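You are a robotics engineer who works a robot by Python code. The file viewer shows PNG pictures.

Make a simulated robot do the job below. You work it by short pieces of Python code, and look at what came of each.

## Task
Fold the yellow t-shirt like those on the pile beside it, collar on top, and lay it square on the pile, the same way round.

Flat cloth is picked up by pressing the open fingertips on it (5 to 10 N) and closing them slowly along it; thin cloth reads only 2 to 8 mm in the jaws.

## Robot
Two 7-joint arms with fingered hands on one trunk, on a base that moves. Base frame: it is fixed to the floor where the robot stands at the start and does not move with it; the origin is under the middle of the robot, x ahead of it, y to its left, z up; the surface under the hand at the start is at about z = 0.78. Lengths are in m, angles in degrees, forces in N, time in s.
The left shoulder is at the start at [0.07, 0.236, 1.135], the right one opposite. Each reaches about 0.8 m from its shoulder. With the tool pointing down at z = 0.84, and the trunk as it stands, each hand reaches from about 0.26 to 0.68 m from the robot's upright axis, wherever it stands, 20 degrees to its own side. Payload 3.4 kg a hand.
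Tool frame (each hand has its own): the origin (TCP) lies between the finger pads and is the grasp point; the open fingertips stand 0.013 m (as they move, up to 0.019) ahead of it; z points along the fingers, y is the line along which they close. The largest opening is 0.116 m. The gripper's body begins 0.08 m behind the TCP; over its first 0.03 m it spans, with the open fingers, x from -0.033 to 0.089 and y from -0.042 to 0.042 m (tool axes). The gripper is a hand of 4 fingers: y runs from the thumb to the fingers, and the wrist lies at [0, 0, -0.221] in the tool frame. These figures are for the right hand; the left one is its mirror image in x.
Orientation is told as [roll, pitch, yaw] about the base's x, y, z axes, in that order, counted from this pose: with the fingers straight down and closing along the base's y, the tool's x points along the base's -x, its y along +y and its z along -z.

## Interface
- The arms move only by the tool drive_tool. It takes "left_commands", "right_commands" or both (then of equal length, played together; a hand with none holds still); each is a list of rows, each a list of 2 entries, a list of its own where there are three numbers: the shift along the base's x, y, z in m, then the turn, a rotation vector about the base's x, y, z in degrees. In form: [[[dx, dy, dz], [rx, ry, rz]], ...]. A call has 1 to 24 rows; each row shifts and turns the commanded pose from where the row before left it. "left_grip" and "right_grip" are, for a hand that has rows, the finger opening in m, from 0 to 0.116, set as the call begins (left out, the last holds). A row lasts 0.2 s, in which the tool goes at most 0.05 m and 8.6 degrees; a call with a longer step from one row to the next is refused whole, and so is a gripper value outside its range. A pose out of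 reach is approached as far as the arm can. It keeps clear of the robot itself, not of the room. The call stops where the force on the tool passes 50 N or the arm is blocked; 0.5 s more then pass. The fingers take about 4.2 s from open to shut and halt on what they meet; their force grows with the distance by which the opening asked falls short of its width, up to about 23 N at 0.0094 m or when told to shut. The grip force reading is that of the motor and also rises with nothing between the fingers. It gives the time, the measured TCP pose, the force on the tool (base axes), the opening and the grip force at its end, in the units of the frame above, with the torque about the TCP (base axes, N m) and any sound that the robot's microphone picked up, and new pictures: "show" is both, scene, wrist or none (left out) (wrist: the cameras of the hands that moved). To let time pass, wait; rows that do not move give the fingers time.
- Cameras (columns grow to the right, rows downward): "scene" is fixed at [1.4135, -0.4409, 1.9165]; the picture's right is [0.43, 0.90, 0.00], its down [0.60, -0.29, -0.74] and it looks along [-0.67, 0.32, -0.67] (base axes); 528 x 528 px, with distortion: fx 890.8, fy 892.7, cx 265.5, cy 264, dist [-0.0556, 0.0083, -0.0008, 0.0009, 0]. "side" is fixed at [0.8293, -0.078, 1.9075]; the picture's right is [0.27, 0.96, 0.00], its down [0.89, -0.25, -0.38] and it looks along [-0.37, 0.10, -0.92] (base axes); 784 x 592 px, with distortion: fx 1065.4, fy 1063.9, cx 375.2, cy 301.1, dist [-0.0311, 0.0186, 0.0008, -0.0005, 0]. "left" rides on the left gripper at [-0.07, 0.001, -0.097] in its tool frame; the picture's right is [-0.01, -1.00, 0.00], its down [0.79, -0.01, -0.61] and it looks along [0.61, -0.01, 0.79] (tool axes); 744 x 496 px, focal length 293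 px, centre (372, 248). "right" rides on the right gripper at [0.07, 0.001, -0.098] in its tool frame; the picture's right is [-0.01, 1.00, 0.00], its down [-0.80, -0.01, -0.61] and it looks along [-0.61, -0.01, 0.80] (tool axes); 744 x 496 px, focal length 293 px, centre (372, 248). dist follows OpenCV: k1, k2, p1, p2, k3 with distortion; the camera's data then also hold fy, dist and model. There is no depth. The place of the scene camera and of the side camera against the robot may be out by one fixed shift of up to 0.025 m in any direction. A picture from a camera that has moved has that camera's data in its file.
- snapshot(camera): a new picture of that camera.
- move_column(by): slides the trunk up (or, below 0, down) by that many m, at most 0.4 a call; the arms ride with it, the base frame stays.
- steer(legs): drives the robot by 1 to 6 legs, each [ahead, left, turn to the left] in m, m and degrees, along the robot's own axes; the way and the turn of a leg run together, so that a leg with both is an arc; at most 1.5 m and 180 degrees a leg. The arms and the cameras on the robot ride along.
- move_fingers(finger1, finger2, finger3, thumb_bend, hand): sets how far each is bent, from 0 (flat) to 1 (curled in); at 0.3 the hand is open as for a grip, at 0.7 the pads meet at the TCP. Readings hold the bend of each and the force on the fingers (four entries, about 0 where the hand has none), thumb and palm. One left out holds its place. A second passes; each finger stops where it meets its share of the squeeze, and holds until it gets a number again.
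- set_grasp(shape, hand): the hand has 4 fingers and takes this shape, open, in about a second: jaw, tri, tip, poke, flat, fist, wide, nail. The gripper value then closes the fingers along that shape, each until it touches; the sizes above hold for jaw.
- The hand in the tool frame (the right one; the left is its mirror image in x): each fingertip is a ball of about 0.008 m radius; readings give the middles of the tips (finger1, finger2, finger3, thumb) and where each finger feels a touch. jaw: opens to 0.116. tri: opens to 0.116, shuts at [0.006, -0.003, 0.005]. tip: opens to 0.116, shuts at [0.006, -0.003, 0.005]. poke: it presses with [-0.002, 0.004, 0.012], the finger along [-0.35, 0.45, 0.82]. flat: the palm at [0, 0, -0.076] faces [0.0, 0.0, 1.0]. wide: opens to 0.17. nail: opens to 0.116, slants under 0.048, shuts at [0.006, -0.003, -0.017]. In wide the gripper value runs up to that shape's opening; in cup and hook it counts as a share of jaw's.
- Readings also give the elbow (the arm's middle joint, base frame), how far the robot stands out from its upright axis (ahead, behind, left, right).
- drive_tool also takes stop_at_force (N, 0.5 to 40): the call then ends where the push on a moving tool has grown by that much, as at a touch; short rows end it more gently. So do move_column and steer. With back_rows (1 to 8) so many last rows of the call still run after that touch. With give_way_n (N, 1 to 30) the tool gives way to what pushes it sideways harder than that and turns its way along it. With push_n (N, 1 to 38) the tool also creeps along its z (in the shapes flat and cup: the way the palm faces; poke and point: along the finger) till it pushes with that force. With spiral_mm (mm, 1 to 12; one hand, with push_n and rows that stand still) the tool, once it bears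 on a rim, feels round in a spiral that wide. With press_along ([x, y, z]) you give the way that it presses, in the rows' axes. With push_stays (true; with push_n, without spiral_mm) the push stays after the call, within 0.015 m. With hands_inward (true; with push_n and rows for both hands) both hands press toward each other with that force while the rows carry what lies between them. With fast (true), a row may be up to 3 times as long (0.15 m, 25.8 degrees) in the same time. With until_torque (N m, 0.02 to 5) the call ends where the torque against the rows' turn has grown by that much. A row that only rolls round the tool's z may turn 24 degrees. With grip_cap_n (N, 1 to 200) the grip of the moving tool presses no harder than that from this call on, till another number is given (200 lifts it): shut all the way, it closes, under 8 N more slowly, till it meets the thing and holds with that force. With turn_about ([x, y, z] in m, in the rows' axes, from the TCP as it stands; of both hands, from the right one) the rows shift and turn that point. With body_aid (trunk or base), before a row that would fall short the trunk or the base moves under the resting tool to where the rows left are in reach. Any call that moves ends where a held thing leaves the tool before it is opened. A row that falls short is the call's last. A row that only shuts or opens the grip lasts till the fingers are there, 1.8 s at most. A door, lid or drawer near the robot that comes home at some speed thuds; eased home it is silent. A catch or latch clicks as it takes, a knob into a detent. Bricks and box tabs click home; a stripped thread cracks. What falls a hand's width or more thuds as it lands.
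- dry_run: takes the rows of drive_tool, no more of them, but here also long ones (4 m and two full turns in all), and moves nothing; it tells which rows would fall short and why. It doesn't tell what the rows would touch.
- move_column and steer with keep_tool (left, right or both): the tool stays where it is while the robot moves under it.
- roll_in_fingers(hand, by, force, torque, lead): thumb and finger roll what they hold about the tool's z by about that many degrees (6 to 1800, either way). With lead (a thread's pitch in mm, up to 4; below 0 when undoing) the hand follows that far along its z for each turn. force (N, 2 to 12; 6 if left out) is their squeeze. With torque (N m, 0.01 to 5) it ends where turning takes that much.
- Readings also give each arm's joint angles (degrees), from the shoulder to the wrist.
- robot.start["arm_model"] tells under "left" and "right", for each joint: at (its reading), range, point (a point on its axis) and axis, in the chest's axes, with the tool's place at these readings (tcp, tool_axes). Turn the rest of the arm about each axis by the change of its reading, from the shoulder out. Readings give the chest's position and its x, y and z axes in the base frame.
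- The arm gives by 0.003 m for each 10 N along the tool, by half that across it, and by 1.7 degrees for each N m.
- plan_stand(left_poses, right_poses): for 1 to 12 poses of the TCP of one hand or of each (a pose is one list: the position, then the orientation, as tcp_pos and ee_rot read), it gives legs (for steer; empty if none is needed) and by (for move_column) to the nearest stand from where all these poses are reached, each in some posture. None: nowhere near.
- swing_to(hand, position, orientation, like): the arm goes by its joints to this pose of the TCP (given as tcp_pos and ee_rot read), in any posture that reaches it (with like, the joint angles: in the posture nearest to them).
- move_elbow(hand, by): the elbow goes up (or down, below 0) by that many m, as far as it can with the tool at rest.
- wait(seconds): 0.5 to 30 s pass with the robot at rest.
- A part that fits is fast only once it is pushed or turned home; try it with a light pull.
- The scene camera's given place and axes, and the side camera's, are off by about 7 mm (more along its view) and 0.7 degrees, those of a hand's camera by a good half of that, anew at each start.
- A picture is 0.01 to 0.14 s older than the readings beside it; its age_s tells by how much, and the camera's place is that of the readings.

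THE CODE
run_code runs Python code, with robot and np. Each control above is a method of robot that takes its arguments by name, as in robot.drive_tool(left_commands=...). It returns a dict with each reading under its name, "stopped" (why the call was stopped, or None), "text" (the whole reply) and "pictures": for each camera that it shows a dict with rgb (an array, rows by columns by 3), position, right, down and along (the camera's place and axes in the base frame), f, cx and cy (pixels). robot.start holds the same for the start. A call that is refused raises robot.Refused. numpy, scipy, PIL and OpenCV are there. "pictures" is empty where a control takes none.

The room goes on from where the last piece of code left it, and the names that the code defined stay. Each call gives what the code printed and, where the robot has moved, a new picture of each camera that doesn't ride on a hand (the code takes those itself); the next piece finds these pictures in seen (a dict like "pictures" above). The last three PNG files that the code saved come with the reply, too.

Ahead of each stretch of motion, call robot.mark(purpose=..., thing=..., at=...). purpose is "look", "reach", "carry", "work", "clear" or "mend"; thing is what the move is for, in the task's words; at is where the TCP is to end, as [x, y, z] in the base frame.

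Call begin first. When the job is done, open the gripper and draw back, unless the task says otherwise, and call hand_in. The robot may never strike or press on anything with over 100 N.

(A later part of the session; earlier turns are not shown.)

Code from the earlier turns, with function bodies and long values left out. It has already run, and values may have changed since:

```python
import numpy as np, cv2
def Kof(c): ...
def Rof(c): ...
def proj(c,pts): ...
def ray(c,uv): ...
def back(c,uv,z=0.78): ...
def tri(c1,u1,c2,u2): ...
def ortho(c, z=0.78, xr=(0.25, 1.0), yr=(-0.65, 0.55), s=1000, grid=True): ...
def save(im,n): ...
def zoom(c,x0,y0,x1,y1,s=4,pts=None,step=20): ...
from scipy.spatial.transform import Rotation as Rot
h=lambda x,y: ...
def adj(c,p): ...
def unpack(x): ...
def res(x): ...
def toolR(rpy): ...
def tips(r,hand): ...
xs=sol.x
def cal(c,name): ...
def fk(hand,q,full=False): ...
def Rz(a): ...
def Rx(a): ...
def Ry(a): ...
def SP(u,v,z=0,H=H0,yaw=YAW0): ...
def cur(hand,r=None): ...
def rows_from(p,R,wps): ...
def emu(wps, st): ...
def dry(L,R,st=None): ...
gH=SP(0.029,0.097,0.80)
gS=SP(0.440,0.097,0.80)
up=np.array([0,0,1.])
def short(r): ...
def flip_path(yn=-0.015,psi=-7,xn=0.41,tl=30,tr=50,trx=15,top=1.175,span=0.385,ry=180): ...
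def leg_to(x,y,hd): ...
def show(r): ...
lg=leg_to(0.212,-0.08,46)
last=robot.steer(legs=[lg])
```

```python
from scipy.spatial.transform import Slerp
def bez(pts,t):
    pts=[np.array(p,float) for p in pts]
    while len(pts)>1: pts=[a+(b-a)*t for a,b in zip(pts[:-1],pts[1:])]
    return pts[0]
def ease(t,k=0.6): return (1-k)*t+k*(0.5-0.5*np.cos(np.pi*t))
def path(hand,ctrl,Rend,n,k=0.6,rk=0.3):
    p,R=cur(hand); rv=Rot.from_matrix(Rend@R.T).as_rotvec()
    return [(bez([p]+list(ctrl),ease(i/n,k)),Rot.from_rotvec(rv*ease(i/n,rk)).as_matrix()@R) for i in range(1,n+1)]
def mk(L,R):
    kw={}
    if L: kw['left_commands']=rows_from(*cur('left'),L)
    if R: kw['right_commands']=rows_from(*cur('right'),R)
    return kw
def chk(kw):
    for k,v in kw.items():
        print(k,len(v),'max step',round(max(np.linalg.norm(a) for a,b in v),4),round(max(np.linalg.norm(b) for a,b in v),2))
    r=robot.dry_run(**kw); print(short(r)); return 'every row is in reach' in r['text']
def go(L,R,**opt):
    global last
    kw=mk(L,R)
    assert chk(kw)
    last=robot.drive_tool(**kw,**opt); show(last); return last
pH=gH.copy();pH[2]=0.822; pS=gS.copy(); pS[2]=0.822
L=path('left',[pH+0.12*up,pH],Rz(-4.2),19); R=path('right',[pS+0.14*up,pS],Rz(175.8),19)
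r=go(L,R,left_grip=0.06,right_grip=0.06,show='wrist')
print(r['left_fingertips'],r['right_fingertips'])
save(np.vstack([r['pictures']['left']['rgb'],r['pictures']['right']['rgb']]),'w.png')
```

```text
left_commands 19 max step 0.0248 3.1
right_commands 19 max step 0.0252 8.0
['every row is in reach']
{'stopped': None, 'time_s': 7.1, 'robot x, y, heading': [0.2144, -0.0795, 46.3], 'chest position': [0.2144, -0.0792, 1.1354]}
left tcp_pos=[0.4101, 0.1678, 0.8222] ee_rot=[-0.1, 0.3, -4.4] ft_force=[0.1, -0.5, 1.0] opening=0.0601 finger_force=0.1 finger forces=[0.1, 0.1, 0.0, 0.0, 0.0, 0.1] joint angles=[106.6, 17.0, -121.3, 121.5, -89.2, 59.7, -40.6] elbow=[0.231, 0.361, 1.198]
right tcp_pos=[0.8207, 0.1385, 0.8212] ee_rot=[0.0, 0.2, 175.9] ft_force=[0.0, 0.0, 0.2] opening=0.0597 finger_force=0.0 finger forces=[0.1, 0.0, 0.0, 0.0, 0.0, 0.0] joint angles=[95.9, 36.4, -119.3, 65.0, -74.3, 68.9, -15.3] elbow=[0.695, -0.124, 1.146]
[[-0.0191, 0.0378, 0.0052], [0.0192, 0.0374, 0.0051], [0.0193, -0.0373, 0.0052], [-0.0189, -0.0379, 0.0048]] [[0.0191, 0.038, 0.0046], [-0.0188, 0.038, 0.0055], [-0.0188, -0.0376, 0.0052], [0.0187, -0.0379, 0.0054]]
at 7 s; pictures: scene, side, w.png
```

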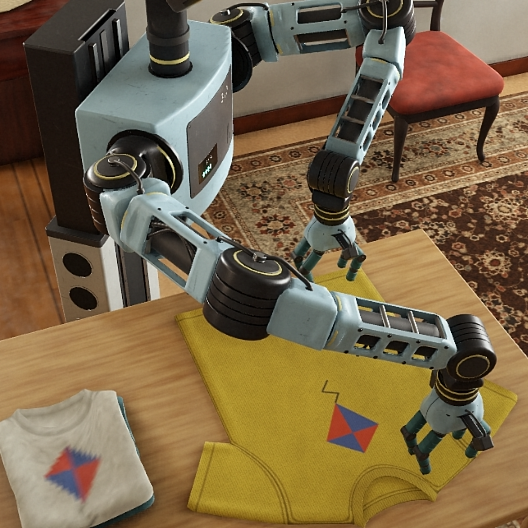

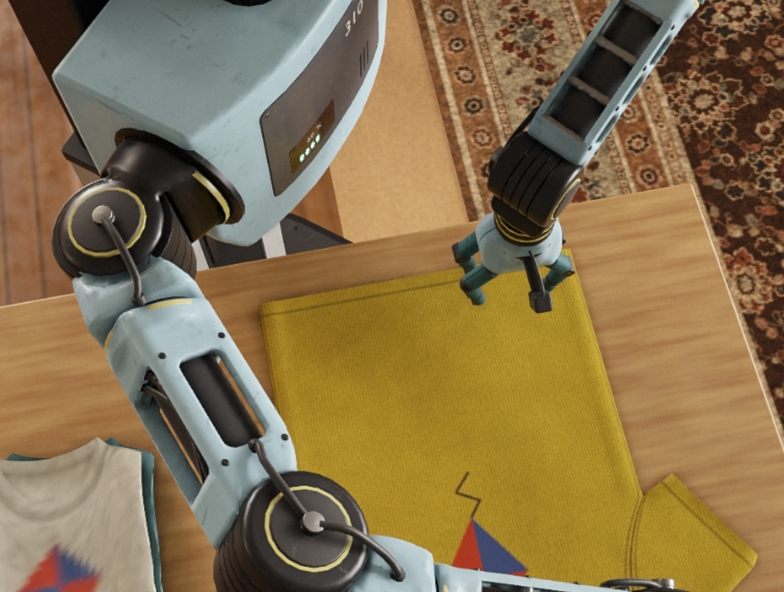

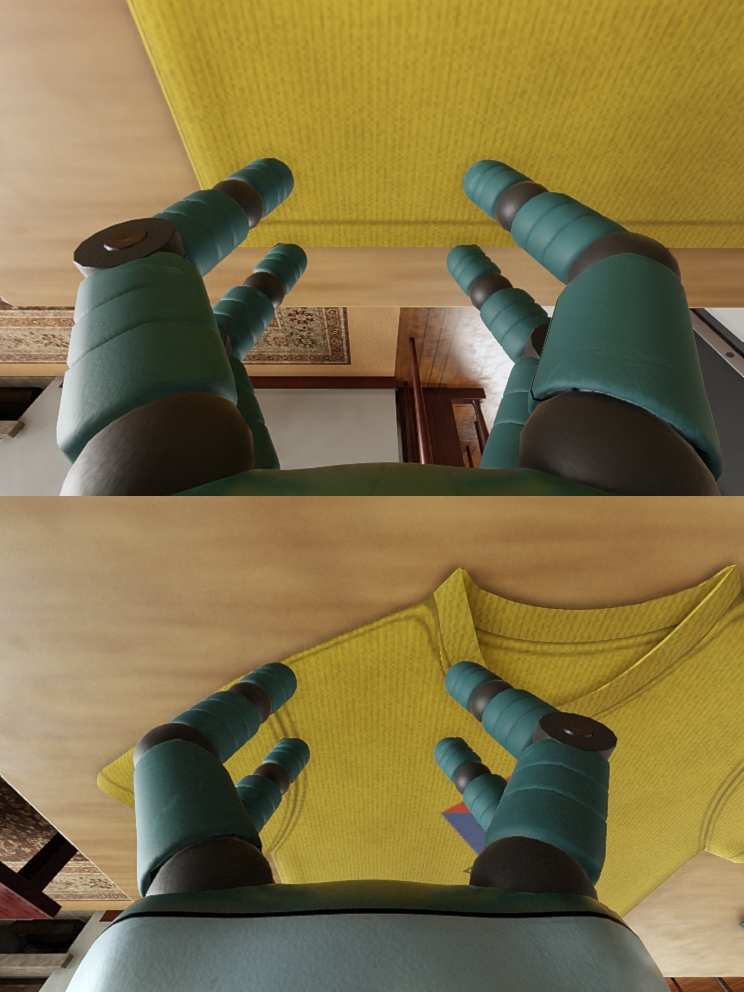

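```python
CALH={'left':xs[12:18],'right':xs[18:24]}
ims=[]
for hd in('left','right'):
    c=last['pictures'][hd]; T=tips(last,hd); T0=T.copy(); T0[:,2]=0.784
    ims.append(zoom(c,100,40,644,330,2,np.vstack([proj(c,T0),proj(c,T)])))
save(np.vstack(ims),'w.png')
cl=last['pictures']['left']; cr=last['pictures']['right']
print(back(cl,[(372,247),(200,187),(128,0),(372,307)],0.783).round(4))
print(back(cr,[(461,71),(738,69),(432,100)],0.784).round(4))
```

```text
[[0.3762 0.1702 0.783 ]
 [0.4203 0.2543 0.783 ]
 [0.4924 0.2489 0.783 ]
 [0.3238 0.1738 0.783 ]]
[[ 0.8721  0.0989  0.784 ]
 [ 0.8637 -0.0108  0.784 ]
 [ 0.8624  0.11    0.784 ]]
at 7 s; pictures: w.png
```

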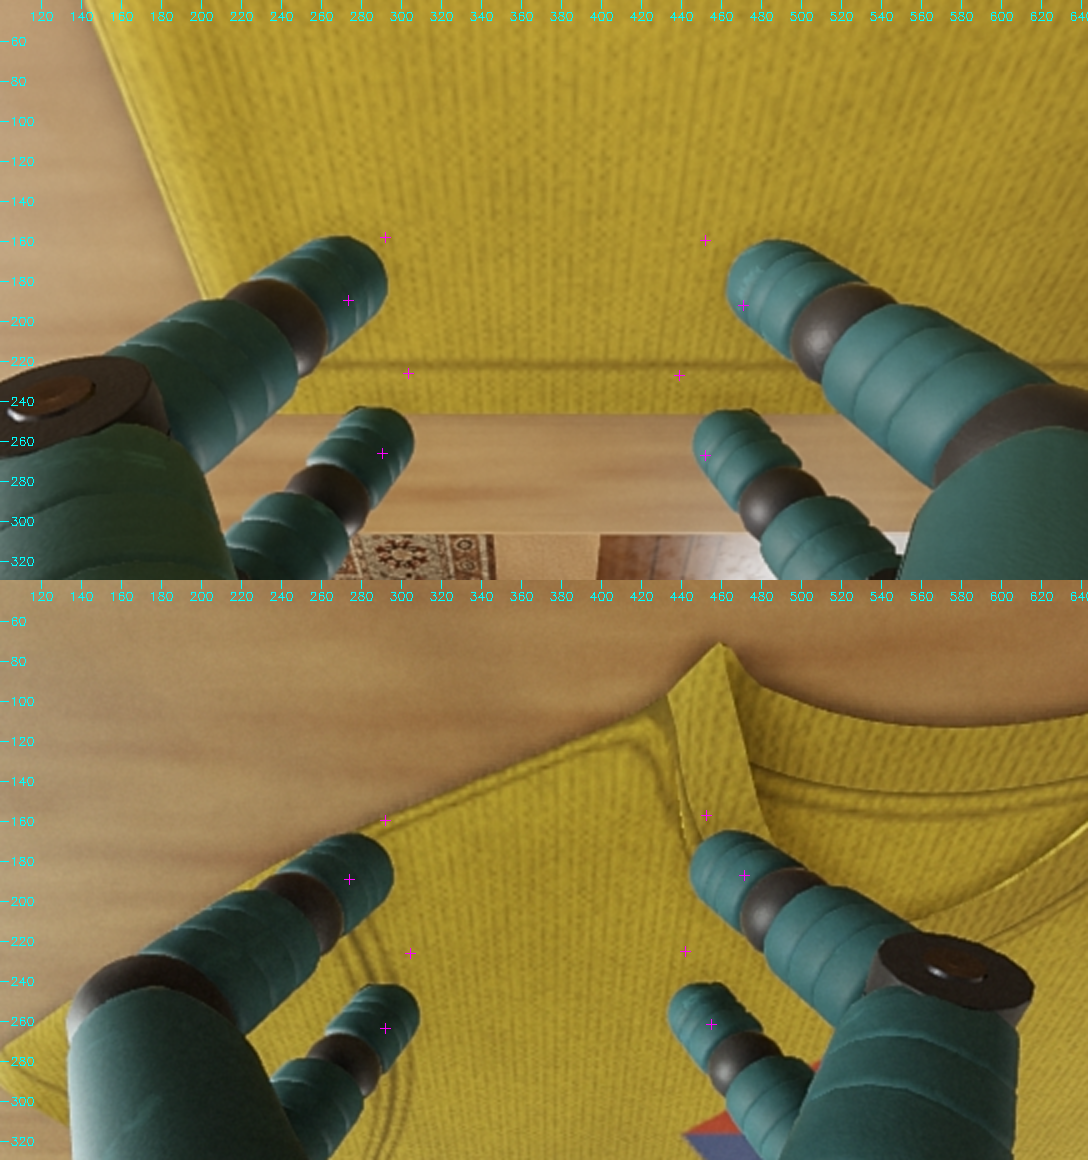

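```python
pH=np.array([0.4065,0.1685,0.802]); pS=np.array([0.815,0.139,0.802])
L=path('left',[pH],Rz(-4.2),3); R=path('right',[pS],Rz(175.8),3)
r=go(L,R)
Z=lambda n:[[[0,0,0],[0,0,0]]]*n
last=robot.drive_tool(left_commands=Z(5),right_commands=Z(5),push_n=7); print(last['text'])
```

```text
left_commands 3 max step 0.0089 0.14
right_commands 3 max step 0.0087 0.09
['every row is in reach']
{'stopped': None, 'time_s': 8.9, 'robot x, y, heading': [0.2144, -0.0795, 46.3], 'chest position': [0.2143, -0.0793, 1.1354]}
left tcp_pos=[0.4055, 0.1687, 0.8021] ee_rot=[0.2, -0.3, -4.0] ft_force=[0.1, -0.9, 0.3] opening=0.0601 finger_force=0.1 finger forces=[0.0, 0.0, 0.0, 0.1, 0.0, 0.0] joint angles=[104.6, 16.5, -123.8, 121.6, -93.7, 57.7, -37.9] elbow=[0.234, 0.361, 1.188]
right tcp_pos=[0.8134, 0.1382, 0.8029] ee_rot=[0.0, 0.1, 175.8] ft_force=[-0.1, -0.1, 0.3] opening=0.0597 finger_force=0.1 finger forces=[0.0, 0.0, 0.0, 0.0, 0.0, 0.0] joint angles=[94.1, 36.1, -119.6, 65.7, -75.1, 66.8, -14.0] elbow=[0.695, -0.123, 1.138]
time_s: 10.2
left_tcp_pos: [0.4053, 0.1688, 0.7949]
left_ee_rot: [0.2, -0.3, -4.0]
left_ft_force: [-0.1, 0.0, 6.8]
left_mean force: [-0.2, -0.69, 1.15]
left_moment: [0.02, -0.04, 0.02]
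left_opening: 0.0601
left_finger_force: 0.1
left_shape: jaw
left_bend: [0.49, 0.49, 0.49, 0.49]
left_finger forces: [0.0, 0.1, 0.2, 0.1, 0.0, 0.0]
left_fingertips: [[-0.0191, 0.0378, 0.0052], [0.0192, 0.0374, 0.0051], [0.0193, -0.0373, 0.0052], [-0.0189, -0.0379, 0.0048]]
left_joint angles: [103.6, 16.1, -124.5, 120.9, -94.7, 57.1, -37.7]
left_elbow: [0.236, 0.361, 1.183]
right_tcp_pos: [0.8133, 0.138, 0.7951]
right_ee_rot: [0.0, 0.1, 175.8]
right_ft_force: [0.8, 0.1, 5.4]
right_mean force: [0.34, 0.15, 1.27]
right_moment: [-0.04, -0.02, 0.01]
right_opening: 0.0597
right_finger_force: 0.0
right_shape: jaw
right_bend: [0.5, 0.5, 0.5, 0.49]
right_finger forces: [0.0, 0.0, 0.0, 0.0, 0.0, 0.0]
right_fingertips: [[0.0191, 0.038, 0.0046], [-0.0188, 0.038, 0.0055], [-0.0188, -0.0376, 0.0052], [0.0187, -0.0379, 0.0054]]
right_joint angles: [93.0, 35.6, -119.6, 64.7, -75.2, 66.0, -14.4]
right_elbow: [0.695, -0.12, 1.134]
left joints allow a turn about the tool's z of: [130.0, -210.0]
right joints allow a turn about the tool's z of: [190.0, -150.0]
trunk travel left (down, up): [-0.642, 0.298]
robot x, y, heading: [0.2144, -0.0795, 46.3]
stands out: [0.64, 0.26, 0.36, 0.45]
chest position: [0.2136, -0.0797, 1.1357]
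chest axes: [[0.694, 0.72, -0.0023], [-0.72, 0.694, 0.0006], [0.002, 0.0013, 1.0]]
at 10 s; pictures: scene, side
```

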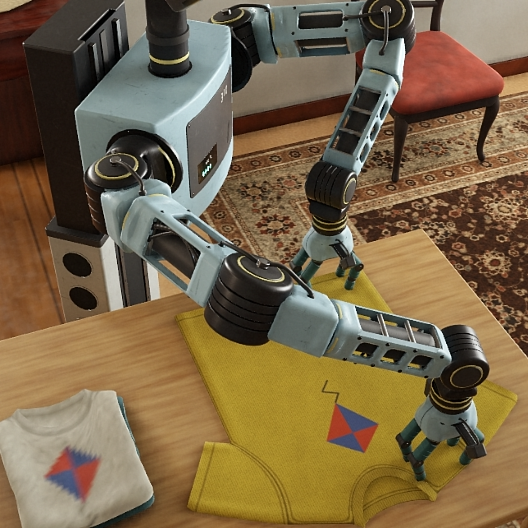

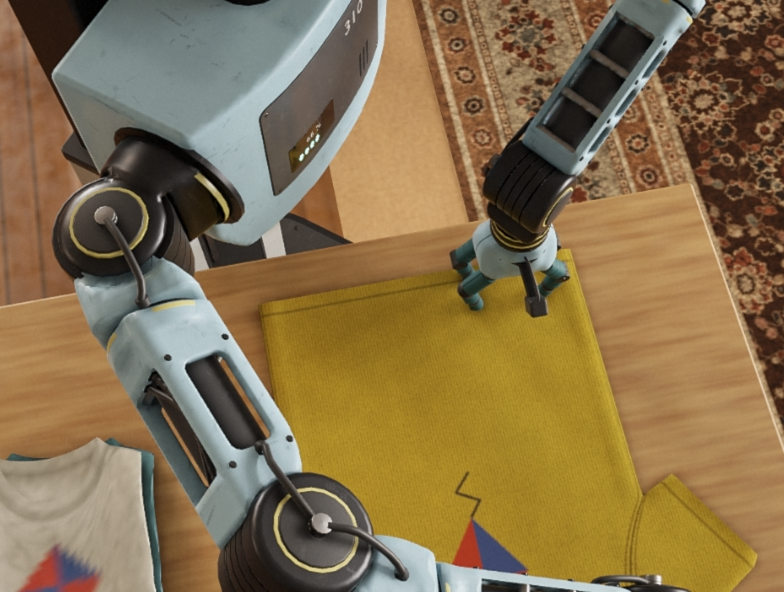

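```python
last=robot.drive_tool(left_commands=Z(13),right_commands=Z(13),push_n=7,left_grip=0,right_grip=0,show='wrist'); show(last)
def wsave(r,n='w.png'): save(np.vstack([r['pictures'][k]['rgb'] for k in('left','right') if k in r['pictures']]),n)
wsave(last)
```

```text
{'stopped': None, 'time_s': 16.7, 'robot x, y, heading': [0.2144, -0.0795, 46.3], 'chest position': [0.2128, -0.08, 1.1355]}
left tcp_pos=[0.4058, 0.1688, 0.795] ee_rot=[0.3, -0.6, -4.0] ft_force=[0.7, 0.2, 6.1] opening=0.0055 finger_force=23.0 finger forces=[0.0, 0.1, 0.1, 0.0, 0.0, 0.1] joint angles=[103.5, 16.1, -124.4, 120.9, -95.1, 57.1, -37.6] elbow=[0.236, 0.361, 1.183]
right tcp_pos=[0.8128, 0.1385, 0.7936] ee_rot=[0.2, -0.3, 175.9] ft_force=[-1.1, -0.2, 8.0] opening=0.0031 finger_force=23.2 finger forces=[0.0, 0.0, 0.0, 0.1, 0.0, 0.0] joint angles=[92.3, 35.1, -119.2, 63.4, -74.6, 66.5, -15.2] elbow=[0.694, -0.118, 1.131]
at 17 s; pictures: scene, side, w.png
```

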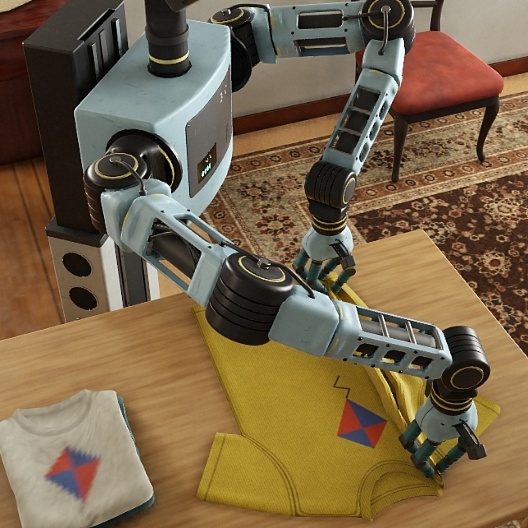

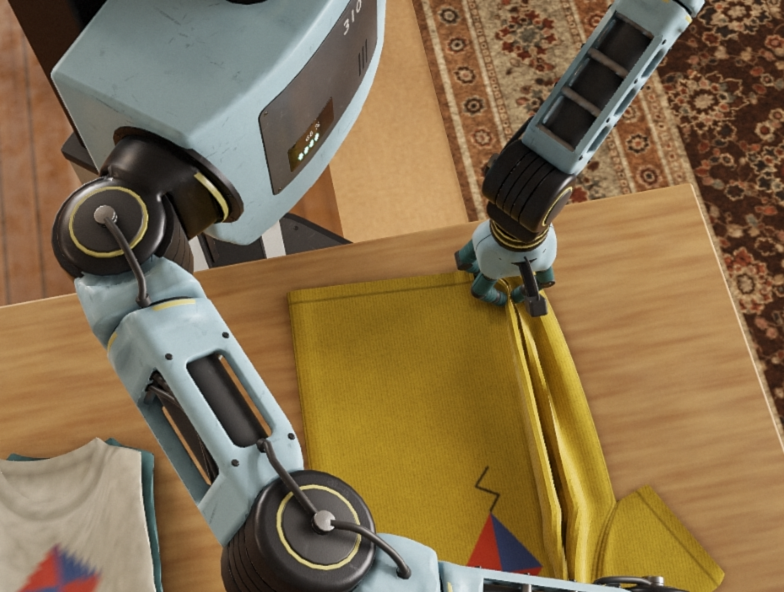

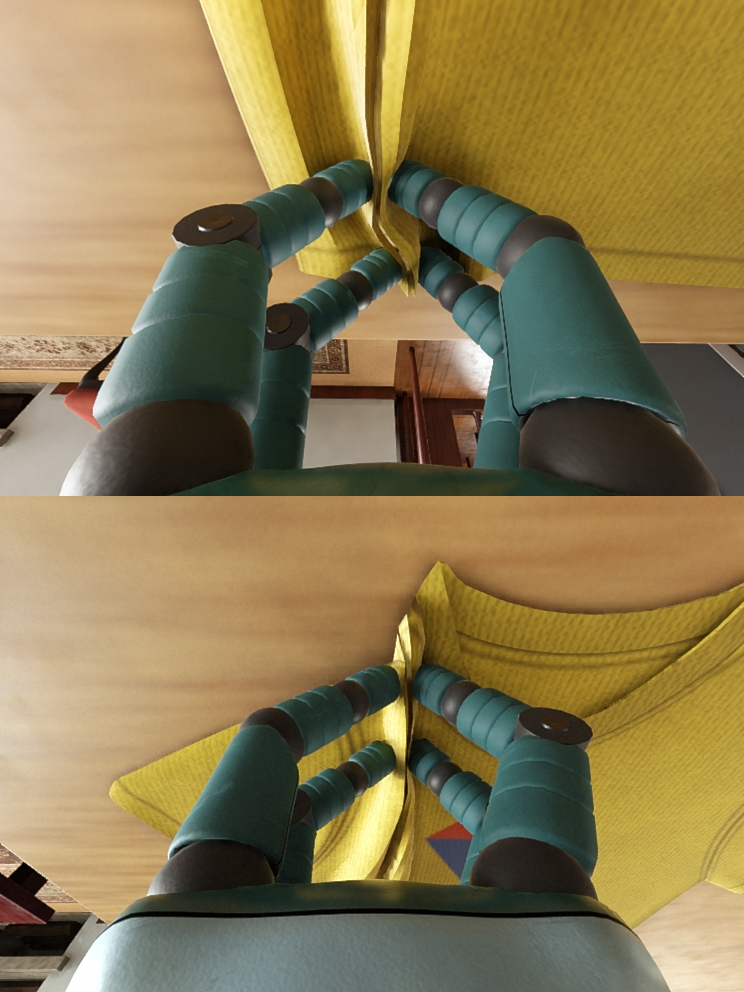

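```python
save(np.vstack([zoom(last['pictures']['left'],250,0,520,320,3)[:, :810],zoom(last['pictures']['right'],280,50,550,390,3)]),'w.png')
save(zoom(seen['side'],420,220,740,592,3),'a.png')
```

```text
at 17 s; pictures: w.png, a.png
```

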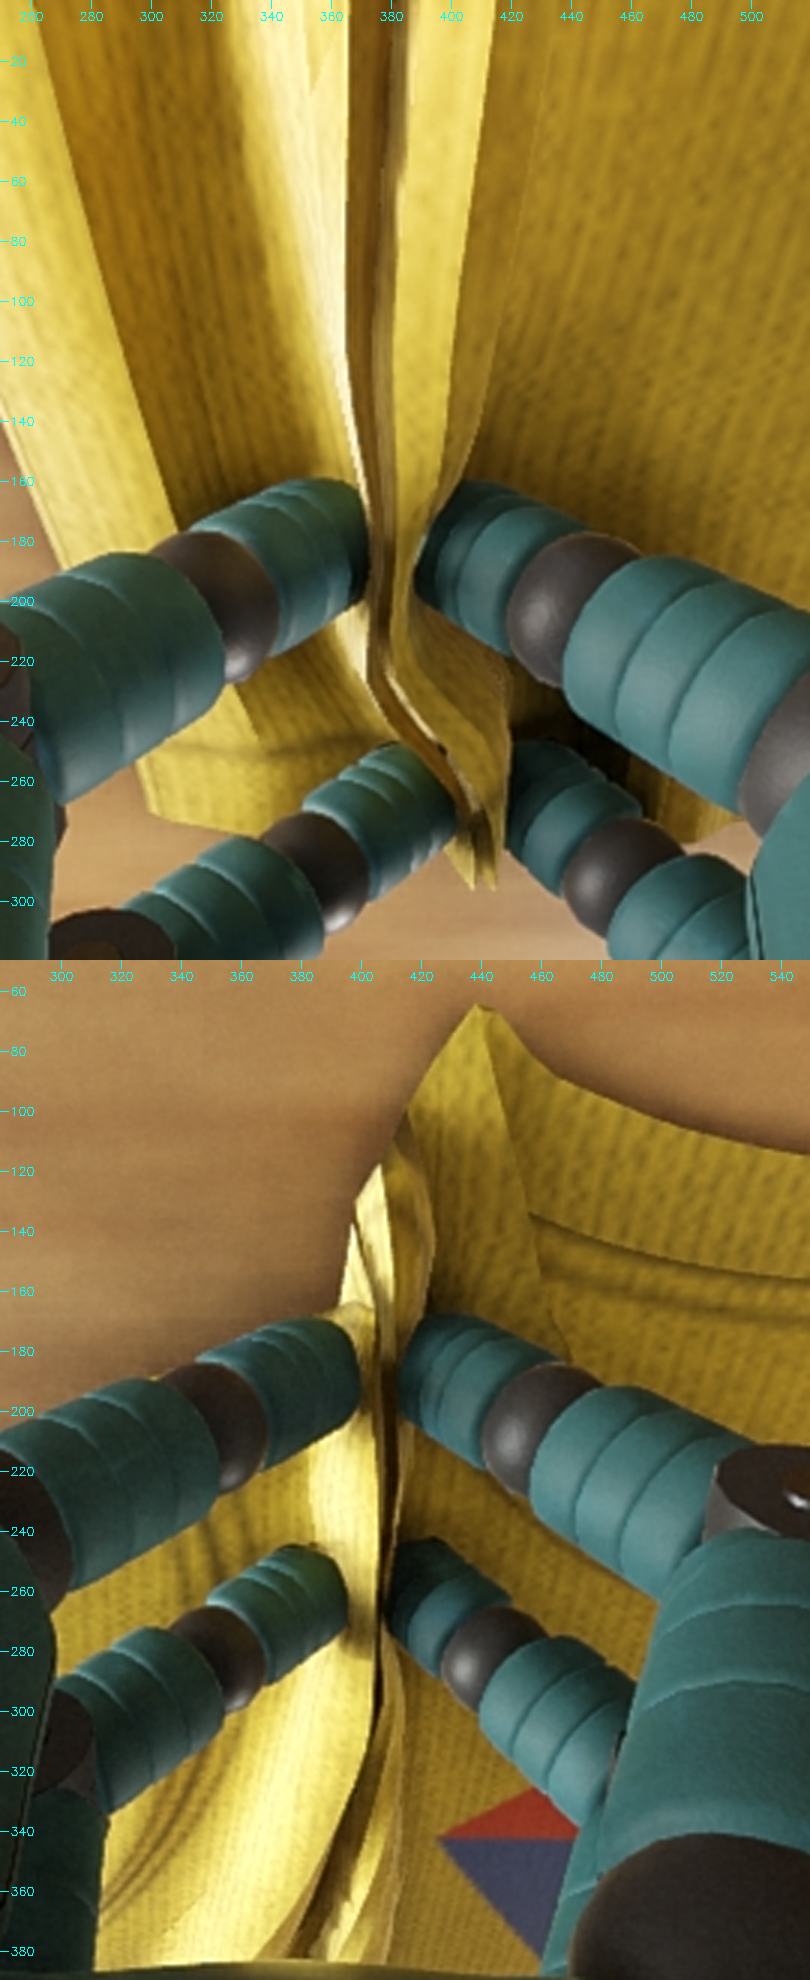

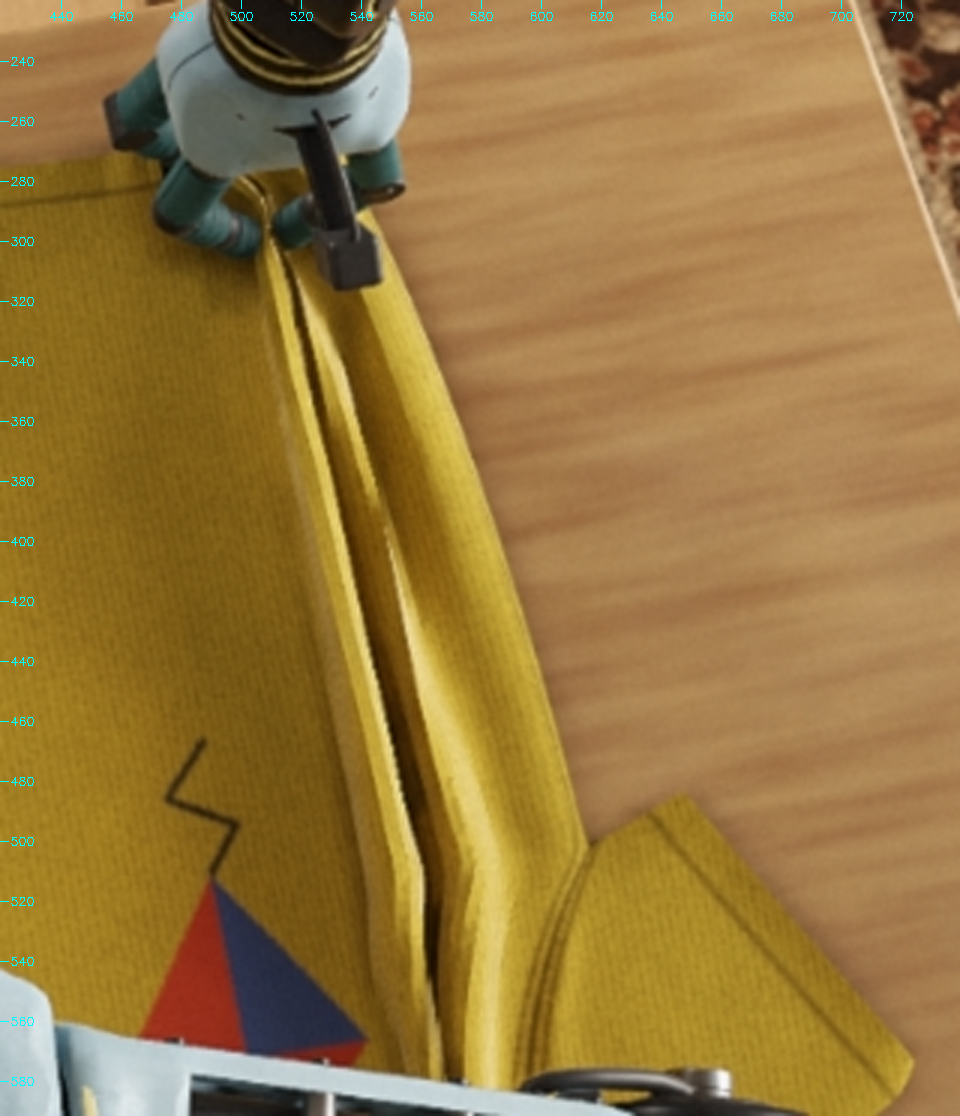

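```python
psi=-7; uu=Rz(psi)@np.array([1.,0,0]); vv=Rz(psi)@np.array([0,1.,0])
DH=0.409
En=np.array([0.41,-0.02,0.805]); Ef=En+DH*uu
Tn=En+0.37*vv; Tn[2]=1.165; Tf=Ef+0.37*vv; Tf[2]=1.165
G0n,RL0=cur('left'); G0f,RR0=cur('right')
def liftpose(s):
    ps=-4.2+(psi+4.2)*s
    h=s**1.4
    n=G0n+(Tn-G0n)*np.array([h,h,s]); f=n+DH*(Rz(ps)@np.array([1.,0,0]))
    return (n,Rz(ps)@Rx(25*h)),(f,Rz(ps)@Ry(-15*h)@Rx(48*h)@Rz(180))
robot.mark(purpose='work',thing='yellow t-shirt',at=[float(x) for x in Tf])
ss=np.linspace(0,1,13)[1:]
print(chk(mk([liftpose(s)[0] for s in ss],[liftpose(s)[1] for s in ss])))
ss=[0.36*ease(i/8) for i in range(1,9)]
r=go([liftpose(s)[0] for s in ss],[liftpose(s)[1] for s in ss],show='wrist'); wsave(r)
```

```text
left_commands 12 max step 0.0374 2.88
right_commands 12 max step 0.0365 5.72
['every row is in reach']
True
left_commands 8 max step 0.0234 1.12
right_commands 8 max step 0.0231 2.24
['every row is in reach']
{'stopped': None, 'time_s': 18.9, 'robot x, y, heading': [0.2144, -0.0795, 46.3], 'chest position': [0.2143, -0.0791, 1.1344]}
left tcp_pos=[0.4171, 0.2115, 0.9256] ee_rot=[5.8, 0.6, -5.0] ft_force=[0.1, -1.0, -0.3] opening=0.0051 finger_force=22.9 finger forces=[0.0, 0.0, 0.0, 0.0, 0.1, 0.1] joint angles=[119.0, 24.3, -113.0, 122.4, -76.4, 72.4, -50.3] elbow=[0.188, 0.362, 1.251]
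right tcp_pos=[0.8256, 0.1745, 0.9249] ee_rot=[-11.5, 3.6, 174.7] ft_force=[-0.7, 0.8, -0.3] opening=0.0027 finger_force=22.8 finger forces=[0.0, 0.0, 0.1, 0.0, 0.0, 0.1] joint angles=[105.7, 42.0, -113.7, 73.9, -76.7, 69.0, -10.3] elbow=[0.697, -0.153, 1.183]
at 19 s; pictures: scene, side, w.png
```

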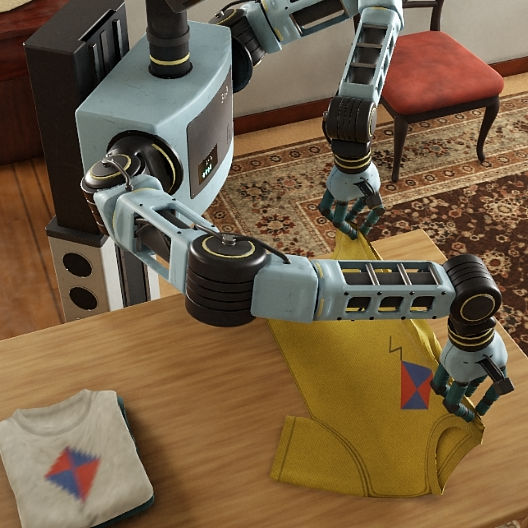

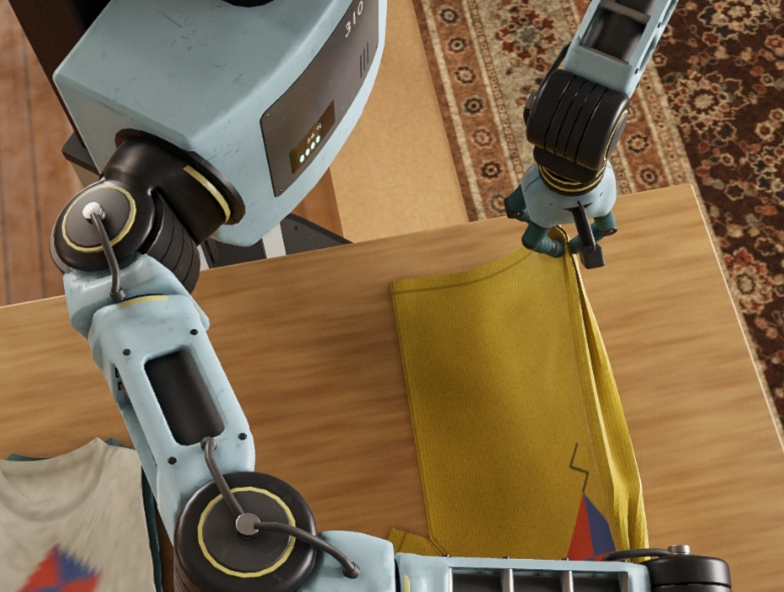

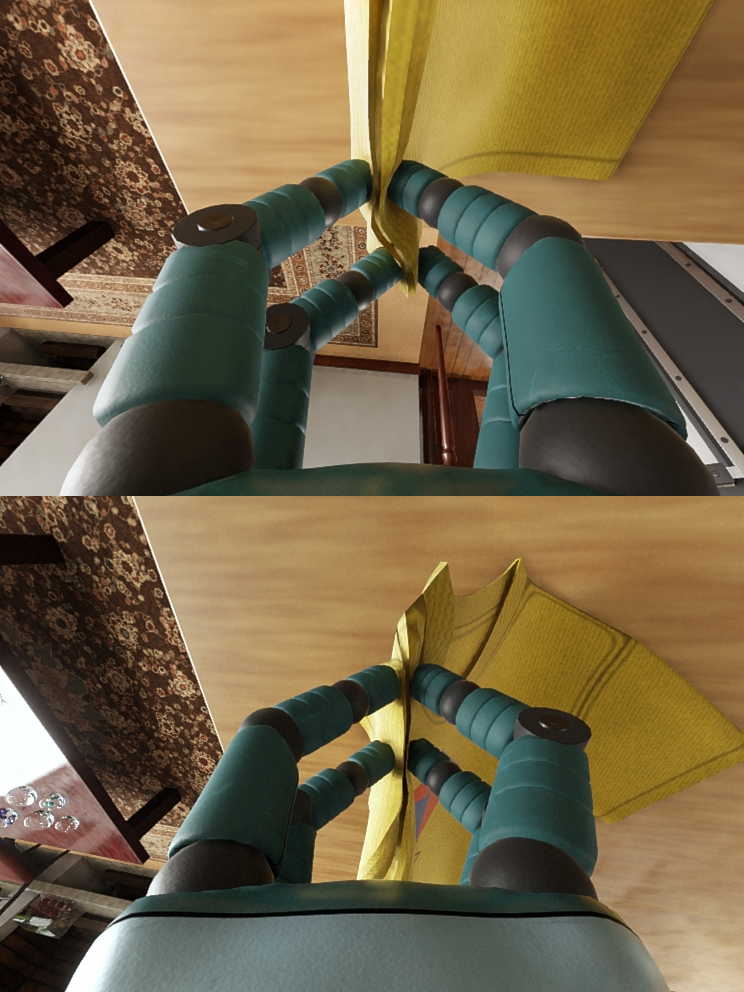

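```python
ss=[0.36+0.62*ease(i/14) for i in range(1,15)]
r=go([liftpose(s)[0] for s in ss],[liftpose(s)[1] for s in ss],show='wrist'); wsave(r)
```

```text
left_commands 14 max step 0.0256 1.8
right_commands 14 max step 0.025 3.59
['every row is in reach']
{'stopped': None, 'time_s': 22.5, 'robot x, y, heading': [0.2144, -0.0795, 46.3], 'chest position': [0.2143, -0.0789, 1.136]}
left tcp_pos=[0.4547, 0.3425, 1.1575] ee_rot=[24.1, -0.1, -7.3] ft_force=[-0.7, -0.6, -0.8] opening=0.0051 finger_force=22.7 finger forces=[0.0, 0.0, 0.0, 0.0, 0.1, 0.0] joint angles=[137.0, 25.9, -104.8, 95.3, -72.1, 98.4, -80.7] elbow=[0.148, 0.329, 1.32]
right tcp_pos=[0.8595, 0.2927, 1.1583] ee_rot=[-46.5, 14.3, 172.9] ft_force=[-0.7, 2.3, -1.9] opening=0.0023 finger_force=23.2 finger forces=[0.0, 0.0, 0.0, 0.0, 0.0, 0.0] joint angles=[114.7, 36.4, -100.2, 62.1, -76.5, 55.1, -16.9] elbow=[0.681, -0.135, 1.231]
at 23 s; pictures: scene, side, w.png
```

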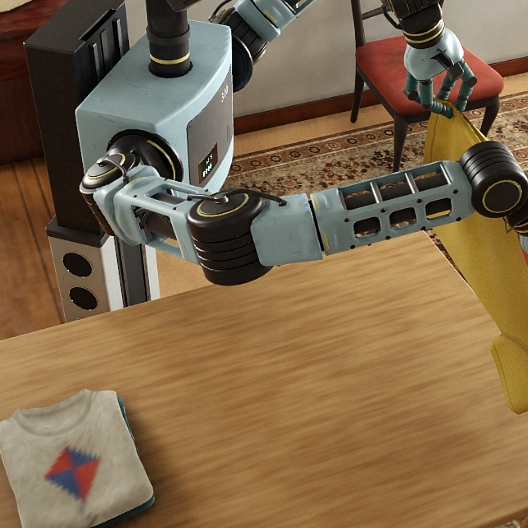

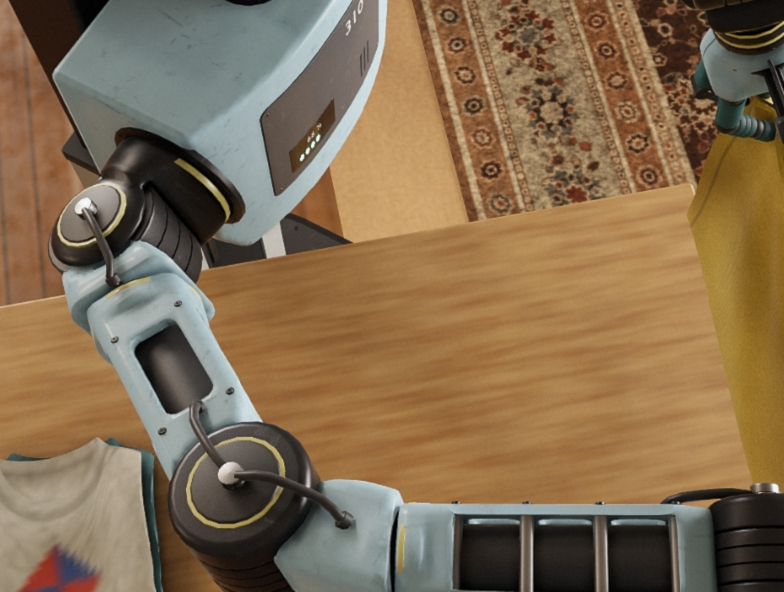

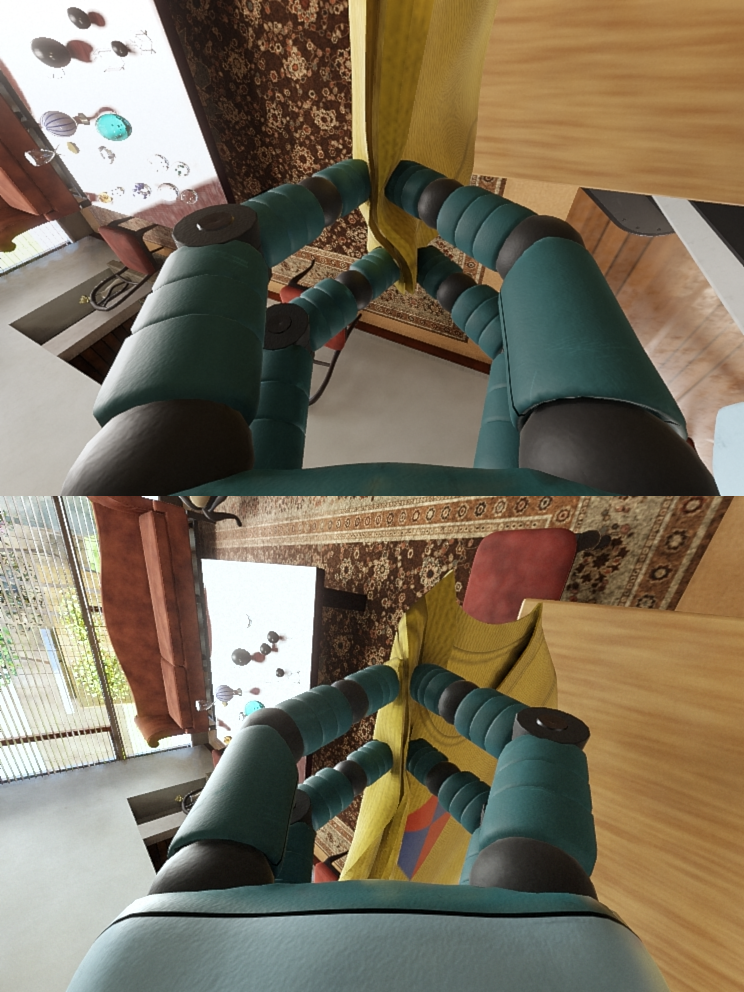

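```python
S=cal(seen['scene'],'scene')
def hit(c,uv,p0,n):
    d=ray(c,[uv])[0]; t=((p0-c['position'])@n)/(d@n); return c['position']+t*d
pf=cur('right')[0]
for uv in [(518,413),(490,346),(498,333)]: print(hit(S,uv,pf,vv).round(3),hit(S,uv,pf+0.015*vv,vv).round(3))
D=cal(seen['side'],'side'); print(hit(D,(688,215),pf,vv).round(3))
save(zoom(S,400,60,528,440,3),'a.png')
```

```text
[0.805 0.299 0.795] [0.791 0.316 0.77 ]
[0.699 0.312 0.842] [0.683 0.33  0.818]
[0.71  0.311 0.883] [0.694 0.328 0.86 ]
[0.436 0.345 0.917]
at 23 s; pictures: a.png
```

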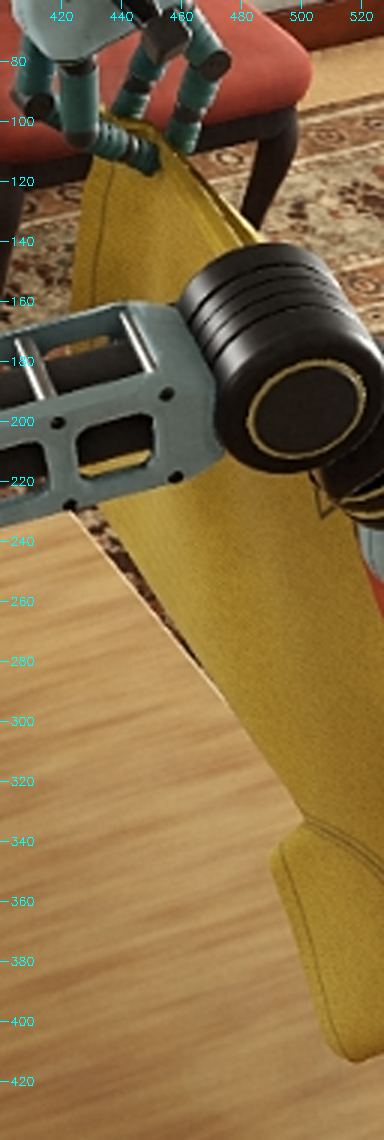

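```python
T0n=cur('left')[0].copy()
def laypose(s,En,tle,tre,psi_e=-7):
    # s: 0 top -> 1 laid
    n=T0n+(En-T0n)*s; n[2]+=0.016*np.sin(np.pi*s**0.7)
    ps=-7+(psi_e+7)*s
    f=n+DH*(Rz(ps)@np.array([1.,0,0]))
    return (n,Rz(ps)@Rx(24.3+(tle-24.3)*s)),(f,Rz(ps)@Ry(-14.5*(1-s))@Rx(46.6+(tre-46.6)*s)@Rz(180))
ss=np.linspace(0,1,13)[1:]
for yn in(-0.03,-0.015,0.0):
  for tle in(0,10,20,30):
    E=np.array([0.41,yn,0.806])
    PP=[laypose(s,E,tle,25) for s in ss]
    print(yn,tle,[x[:150] for x in short(robot.dry_run(**mk([p[0] for p in PP],[p[1] for p in PP])))])
```

```text
-0.03 0 ['every row is in reach']
-0.03 10 ["left hand would fall short: row 11, 12 (row 11: the arm would meet the robot's body; short by 0.021 m and 1.0 degrees; the last pose is in reach with "]
-0.03 20 ["left hand would fall short: row 10, 11, 12 (row 10: the arm would meet the robot's body; short by 0.031 m and 0.0 degrees; no clear posture reaches th"]
-0.03 30 ["left hand would fall short: row 9, 10, 11, 12 (row 9: the arm would meet the robot's body; short by 0.019 m and 0.0 degrees; no clear posture reaches "]
-0.015 0 ['every row is in reach']
-0.015 10 ["left hand would fall short: row 12 (row 12: the arm would meet the robot's body; short by 0.034 m and 1.0 degrees; the last pose is in reach with the "]
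-0.015 20 ["left hand would fall short: row 10, 11, 12 (row 10: the arm would meet the robot's body; short by 0.011 m and 0.0 degrees; the last pose is in reach w"]
-0.015 30 ["left hand would fall short: row 9, 10, 11, 12 (row 9: the arm would meet the robot's body; short by 0.008 m and 0.0 degrees; no clear posture reaches "]
0.0 0 ['every row is in reach']
0.0 10 ["left hand would fall short: row 12 (row 12: the arm would meet the robot's body; short by 0.009 m and 0.0 degrees; the last pose is in reach with the "]
0.0 20 ["left hand would fall short: row 11, 12 (row 11: the arm would meet the robot's body; short by 0.031 m and 0.0 degrees; the last pose is in reach with "]
0.0 30 ["left hand would fall short: row 10, 11, 12 (row 10: the arm would meet the robot's body; short by 0.032 m and 0.0 degrees; no clear posture reaches th"]
at 24 s; pictures: scene, side
```

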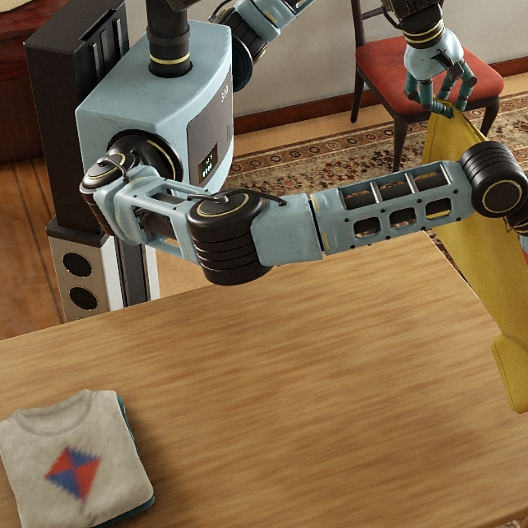

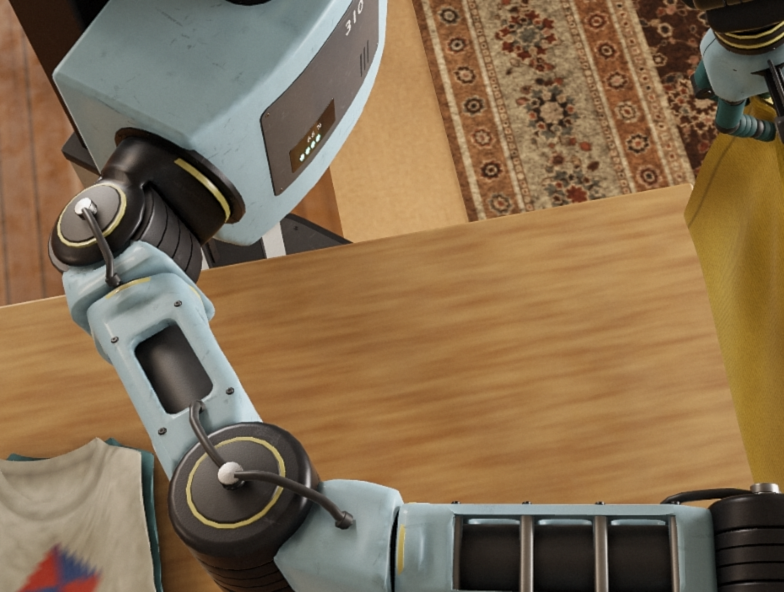

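```python
En=np.array([0.41,-0.028,0.808])
robot.mark(purpose='work',thing='yellow t-shirt',at=[float(x) for x in En+DH*uu])
ss=[0.55*ease(i/14,0.4) for i in range(1,15)]
PP=[laypose(s,En,0,15) for s in ss]
r=go([p[0] for p in PP],[p[1] for p in PP],show='wrist'); wsave(r)
```

```text
left_commands 14 max step 0.0242 1.17
right_commands 14 max step 0.0242 1.67
['every row is in reach']
{'stopped': None, 'time_s': 27.1, 'robot x, y, heading': [0.2144, -0.0795, 46.3], 'chest position': [0.2143, -0.0802, 1.1348]}
left tcp_pos=[0.4295, 0.1382, 0.9788] ee_rot=[11.3, 0.2, -6.8] ft_force=[-0.2, 0.1, 0.0] opening=0.0051 finger_force=23.5 finger forces=[0.0, 0.1, 0.0, 0.1, 0.1, 0.0] joint angles=[127.4, 10.3, -103.9, 119.8, -67.3, 76.6, -41.6] elbow=[0.228, 0.308, 1.296]
right tcp_pos=[0.8363, 0.089, 0.9791] ee_rot=[-29.7, 7.0, 173.3] ft_force=[-0.3, 1.9, -0.4] opening=0.0023 finger_force=22.9 finger forces=[0.0, 0.0, 0.1, 0.0, 0.0, 0.0] joint angles=[113.3, 73.6, -110.6, 101.8, -84.6, 59.9, -11.7] elbow=[0.682, -0.3, 1.1659]
at 28 s; pictures: scene, side, w.png
```

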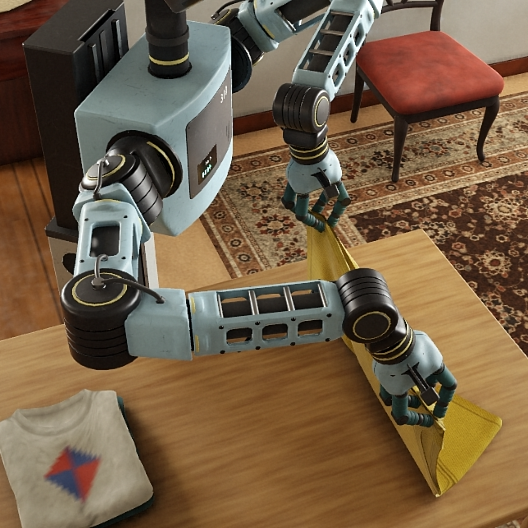

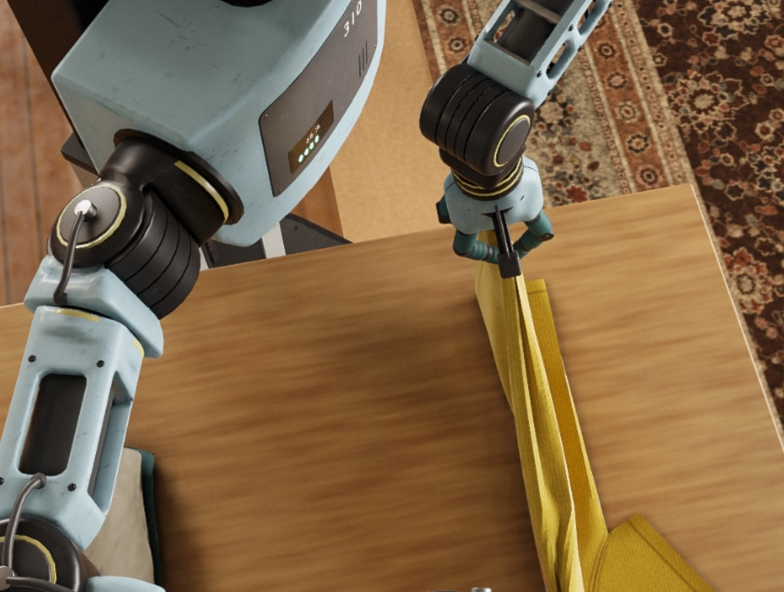

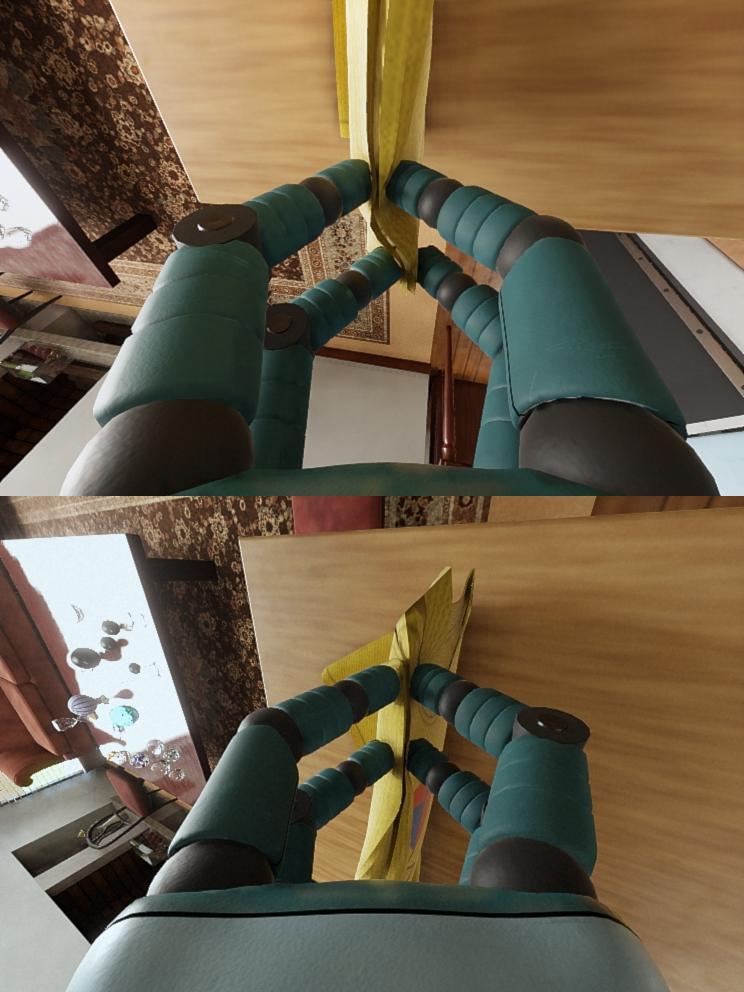

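```python
ss=[0.55+0.45*ease(i/14,0.5) for i in range(1,15)]
PP=[laypose(s,En,0,15) for s in ss]
r=go([p[0] for p in PP],[p[1] for p in PP],show='wrist'); wsave(r)
```

```text
left_commands 14 max step 0.022 1.0
right_commands 14 max step 0.022 1.43
['every row is in reach']
{'stopped': None, 'time_s': 31.2, 'robot x, y, heading': [0.2144, -0.0795, 46.3], 'chest position': [0.2146, -0.0814, 1.1353]}
left tcp_pos=[0.41, -0.0279, 0.8085] ee_rot=[0.0, 0.0, -7.0] ft_force=[-0.1, -0.7, 1.0] opening=0.0051 finger_force=22.9 finger forces=[0.1, 0.0, 0.0, 0.0, 0.1, 0.1] joint angles=[101.6, -18.7, -112.7, 112.1, -89.4, 61.5, -14.6] elbow=[0.343, 0.233, 1.175]
right tcp_pos=[0.8162, -0.0789, 0.8077] ee_rot=[-14.7, -0.4, 172.8] ft_force=[0.1, 1.2, -0.5] opening=0.0027 finger_force=22.8 finger forces=[0.1, 0.1, 0.0, 0.1, 0.1, 0.1] joint angles=[98.8, 91.3, -118.5, 104.7, -88.6, 57.7, -25.3] elbow=[0.642, -0.37, 1.125]
at 31 s; pictures: scene, side, w.png
```

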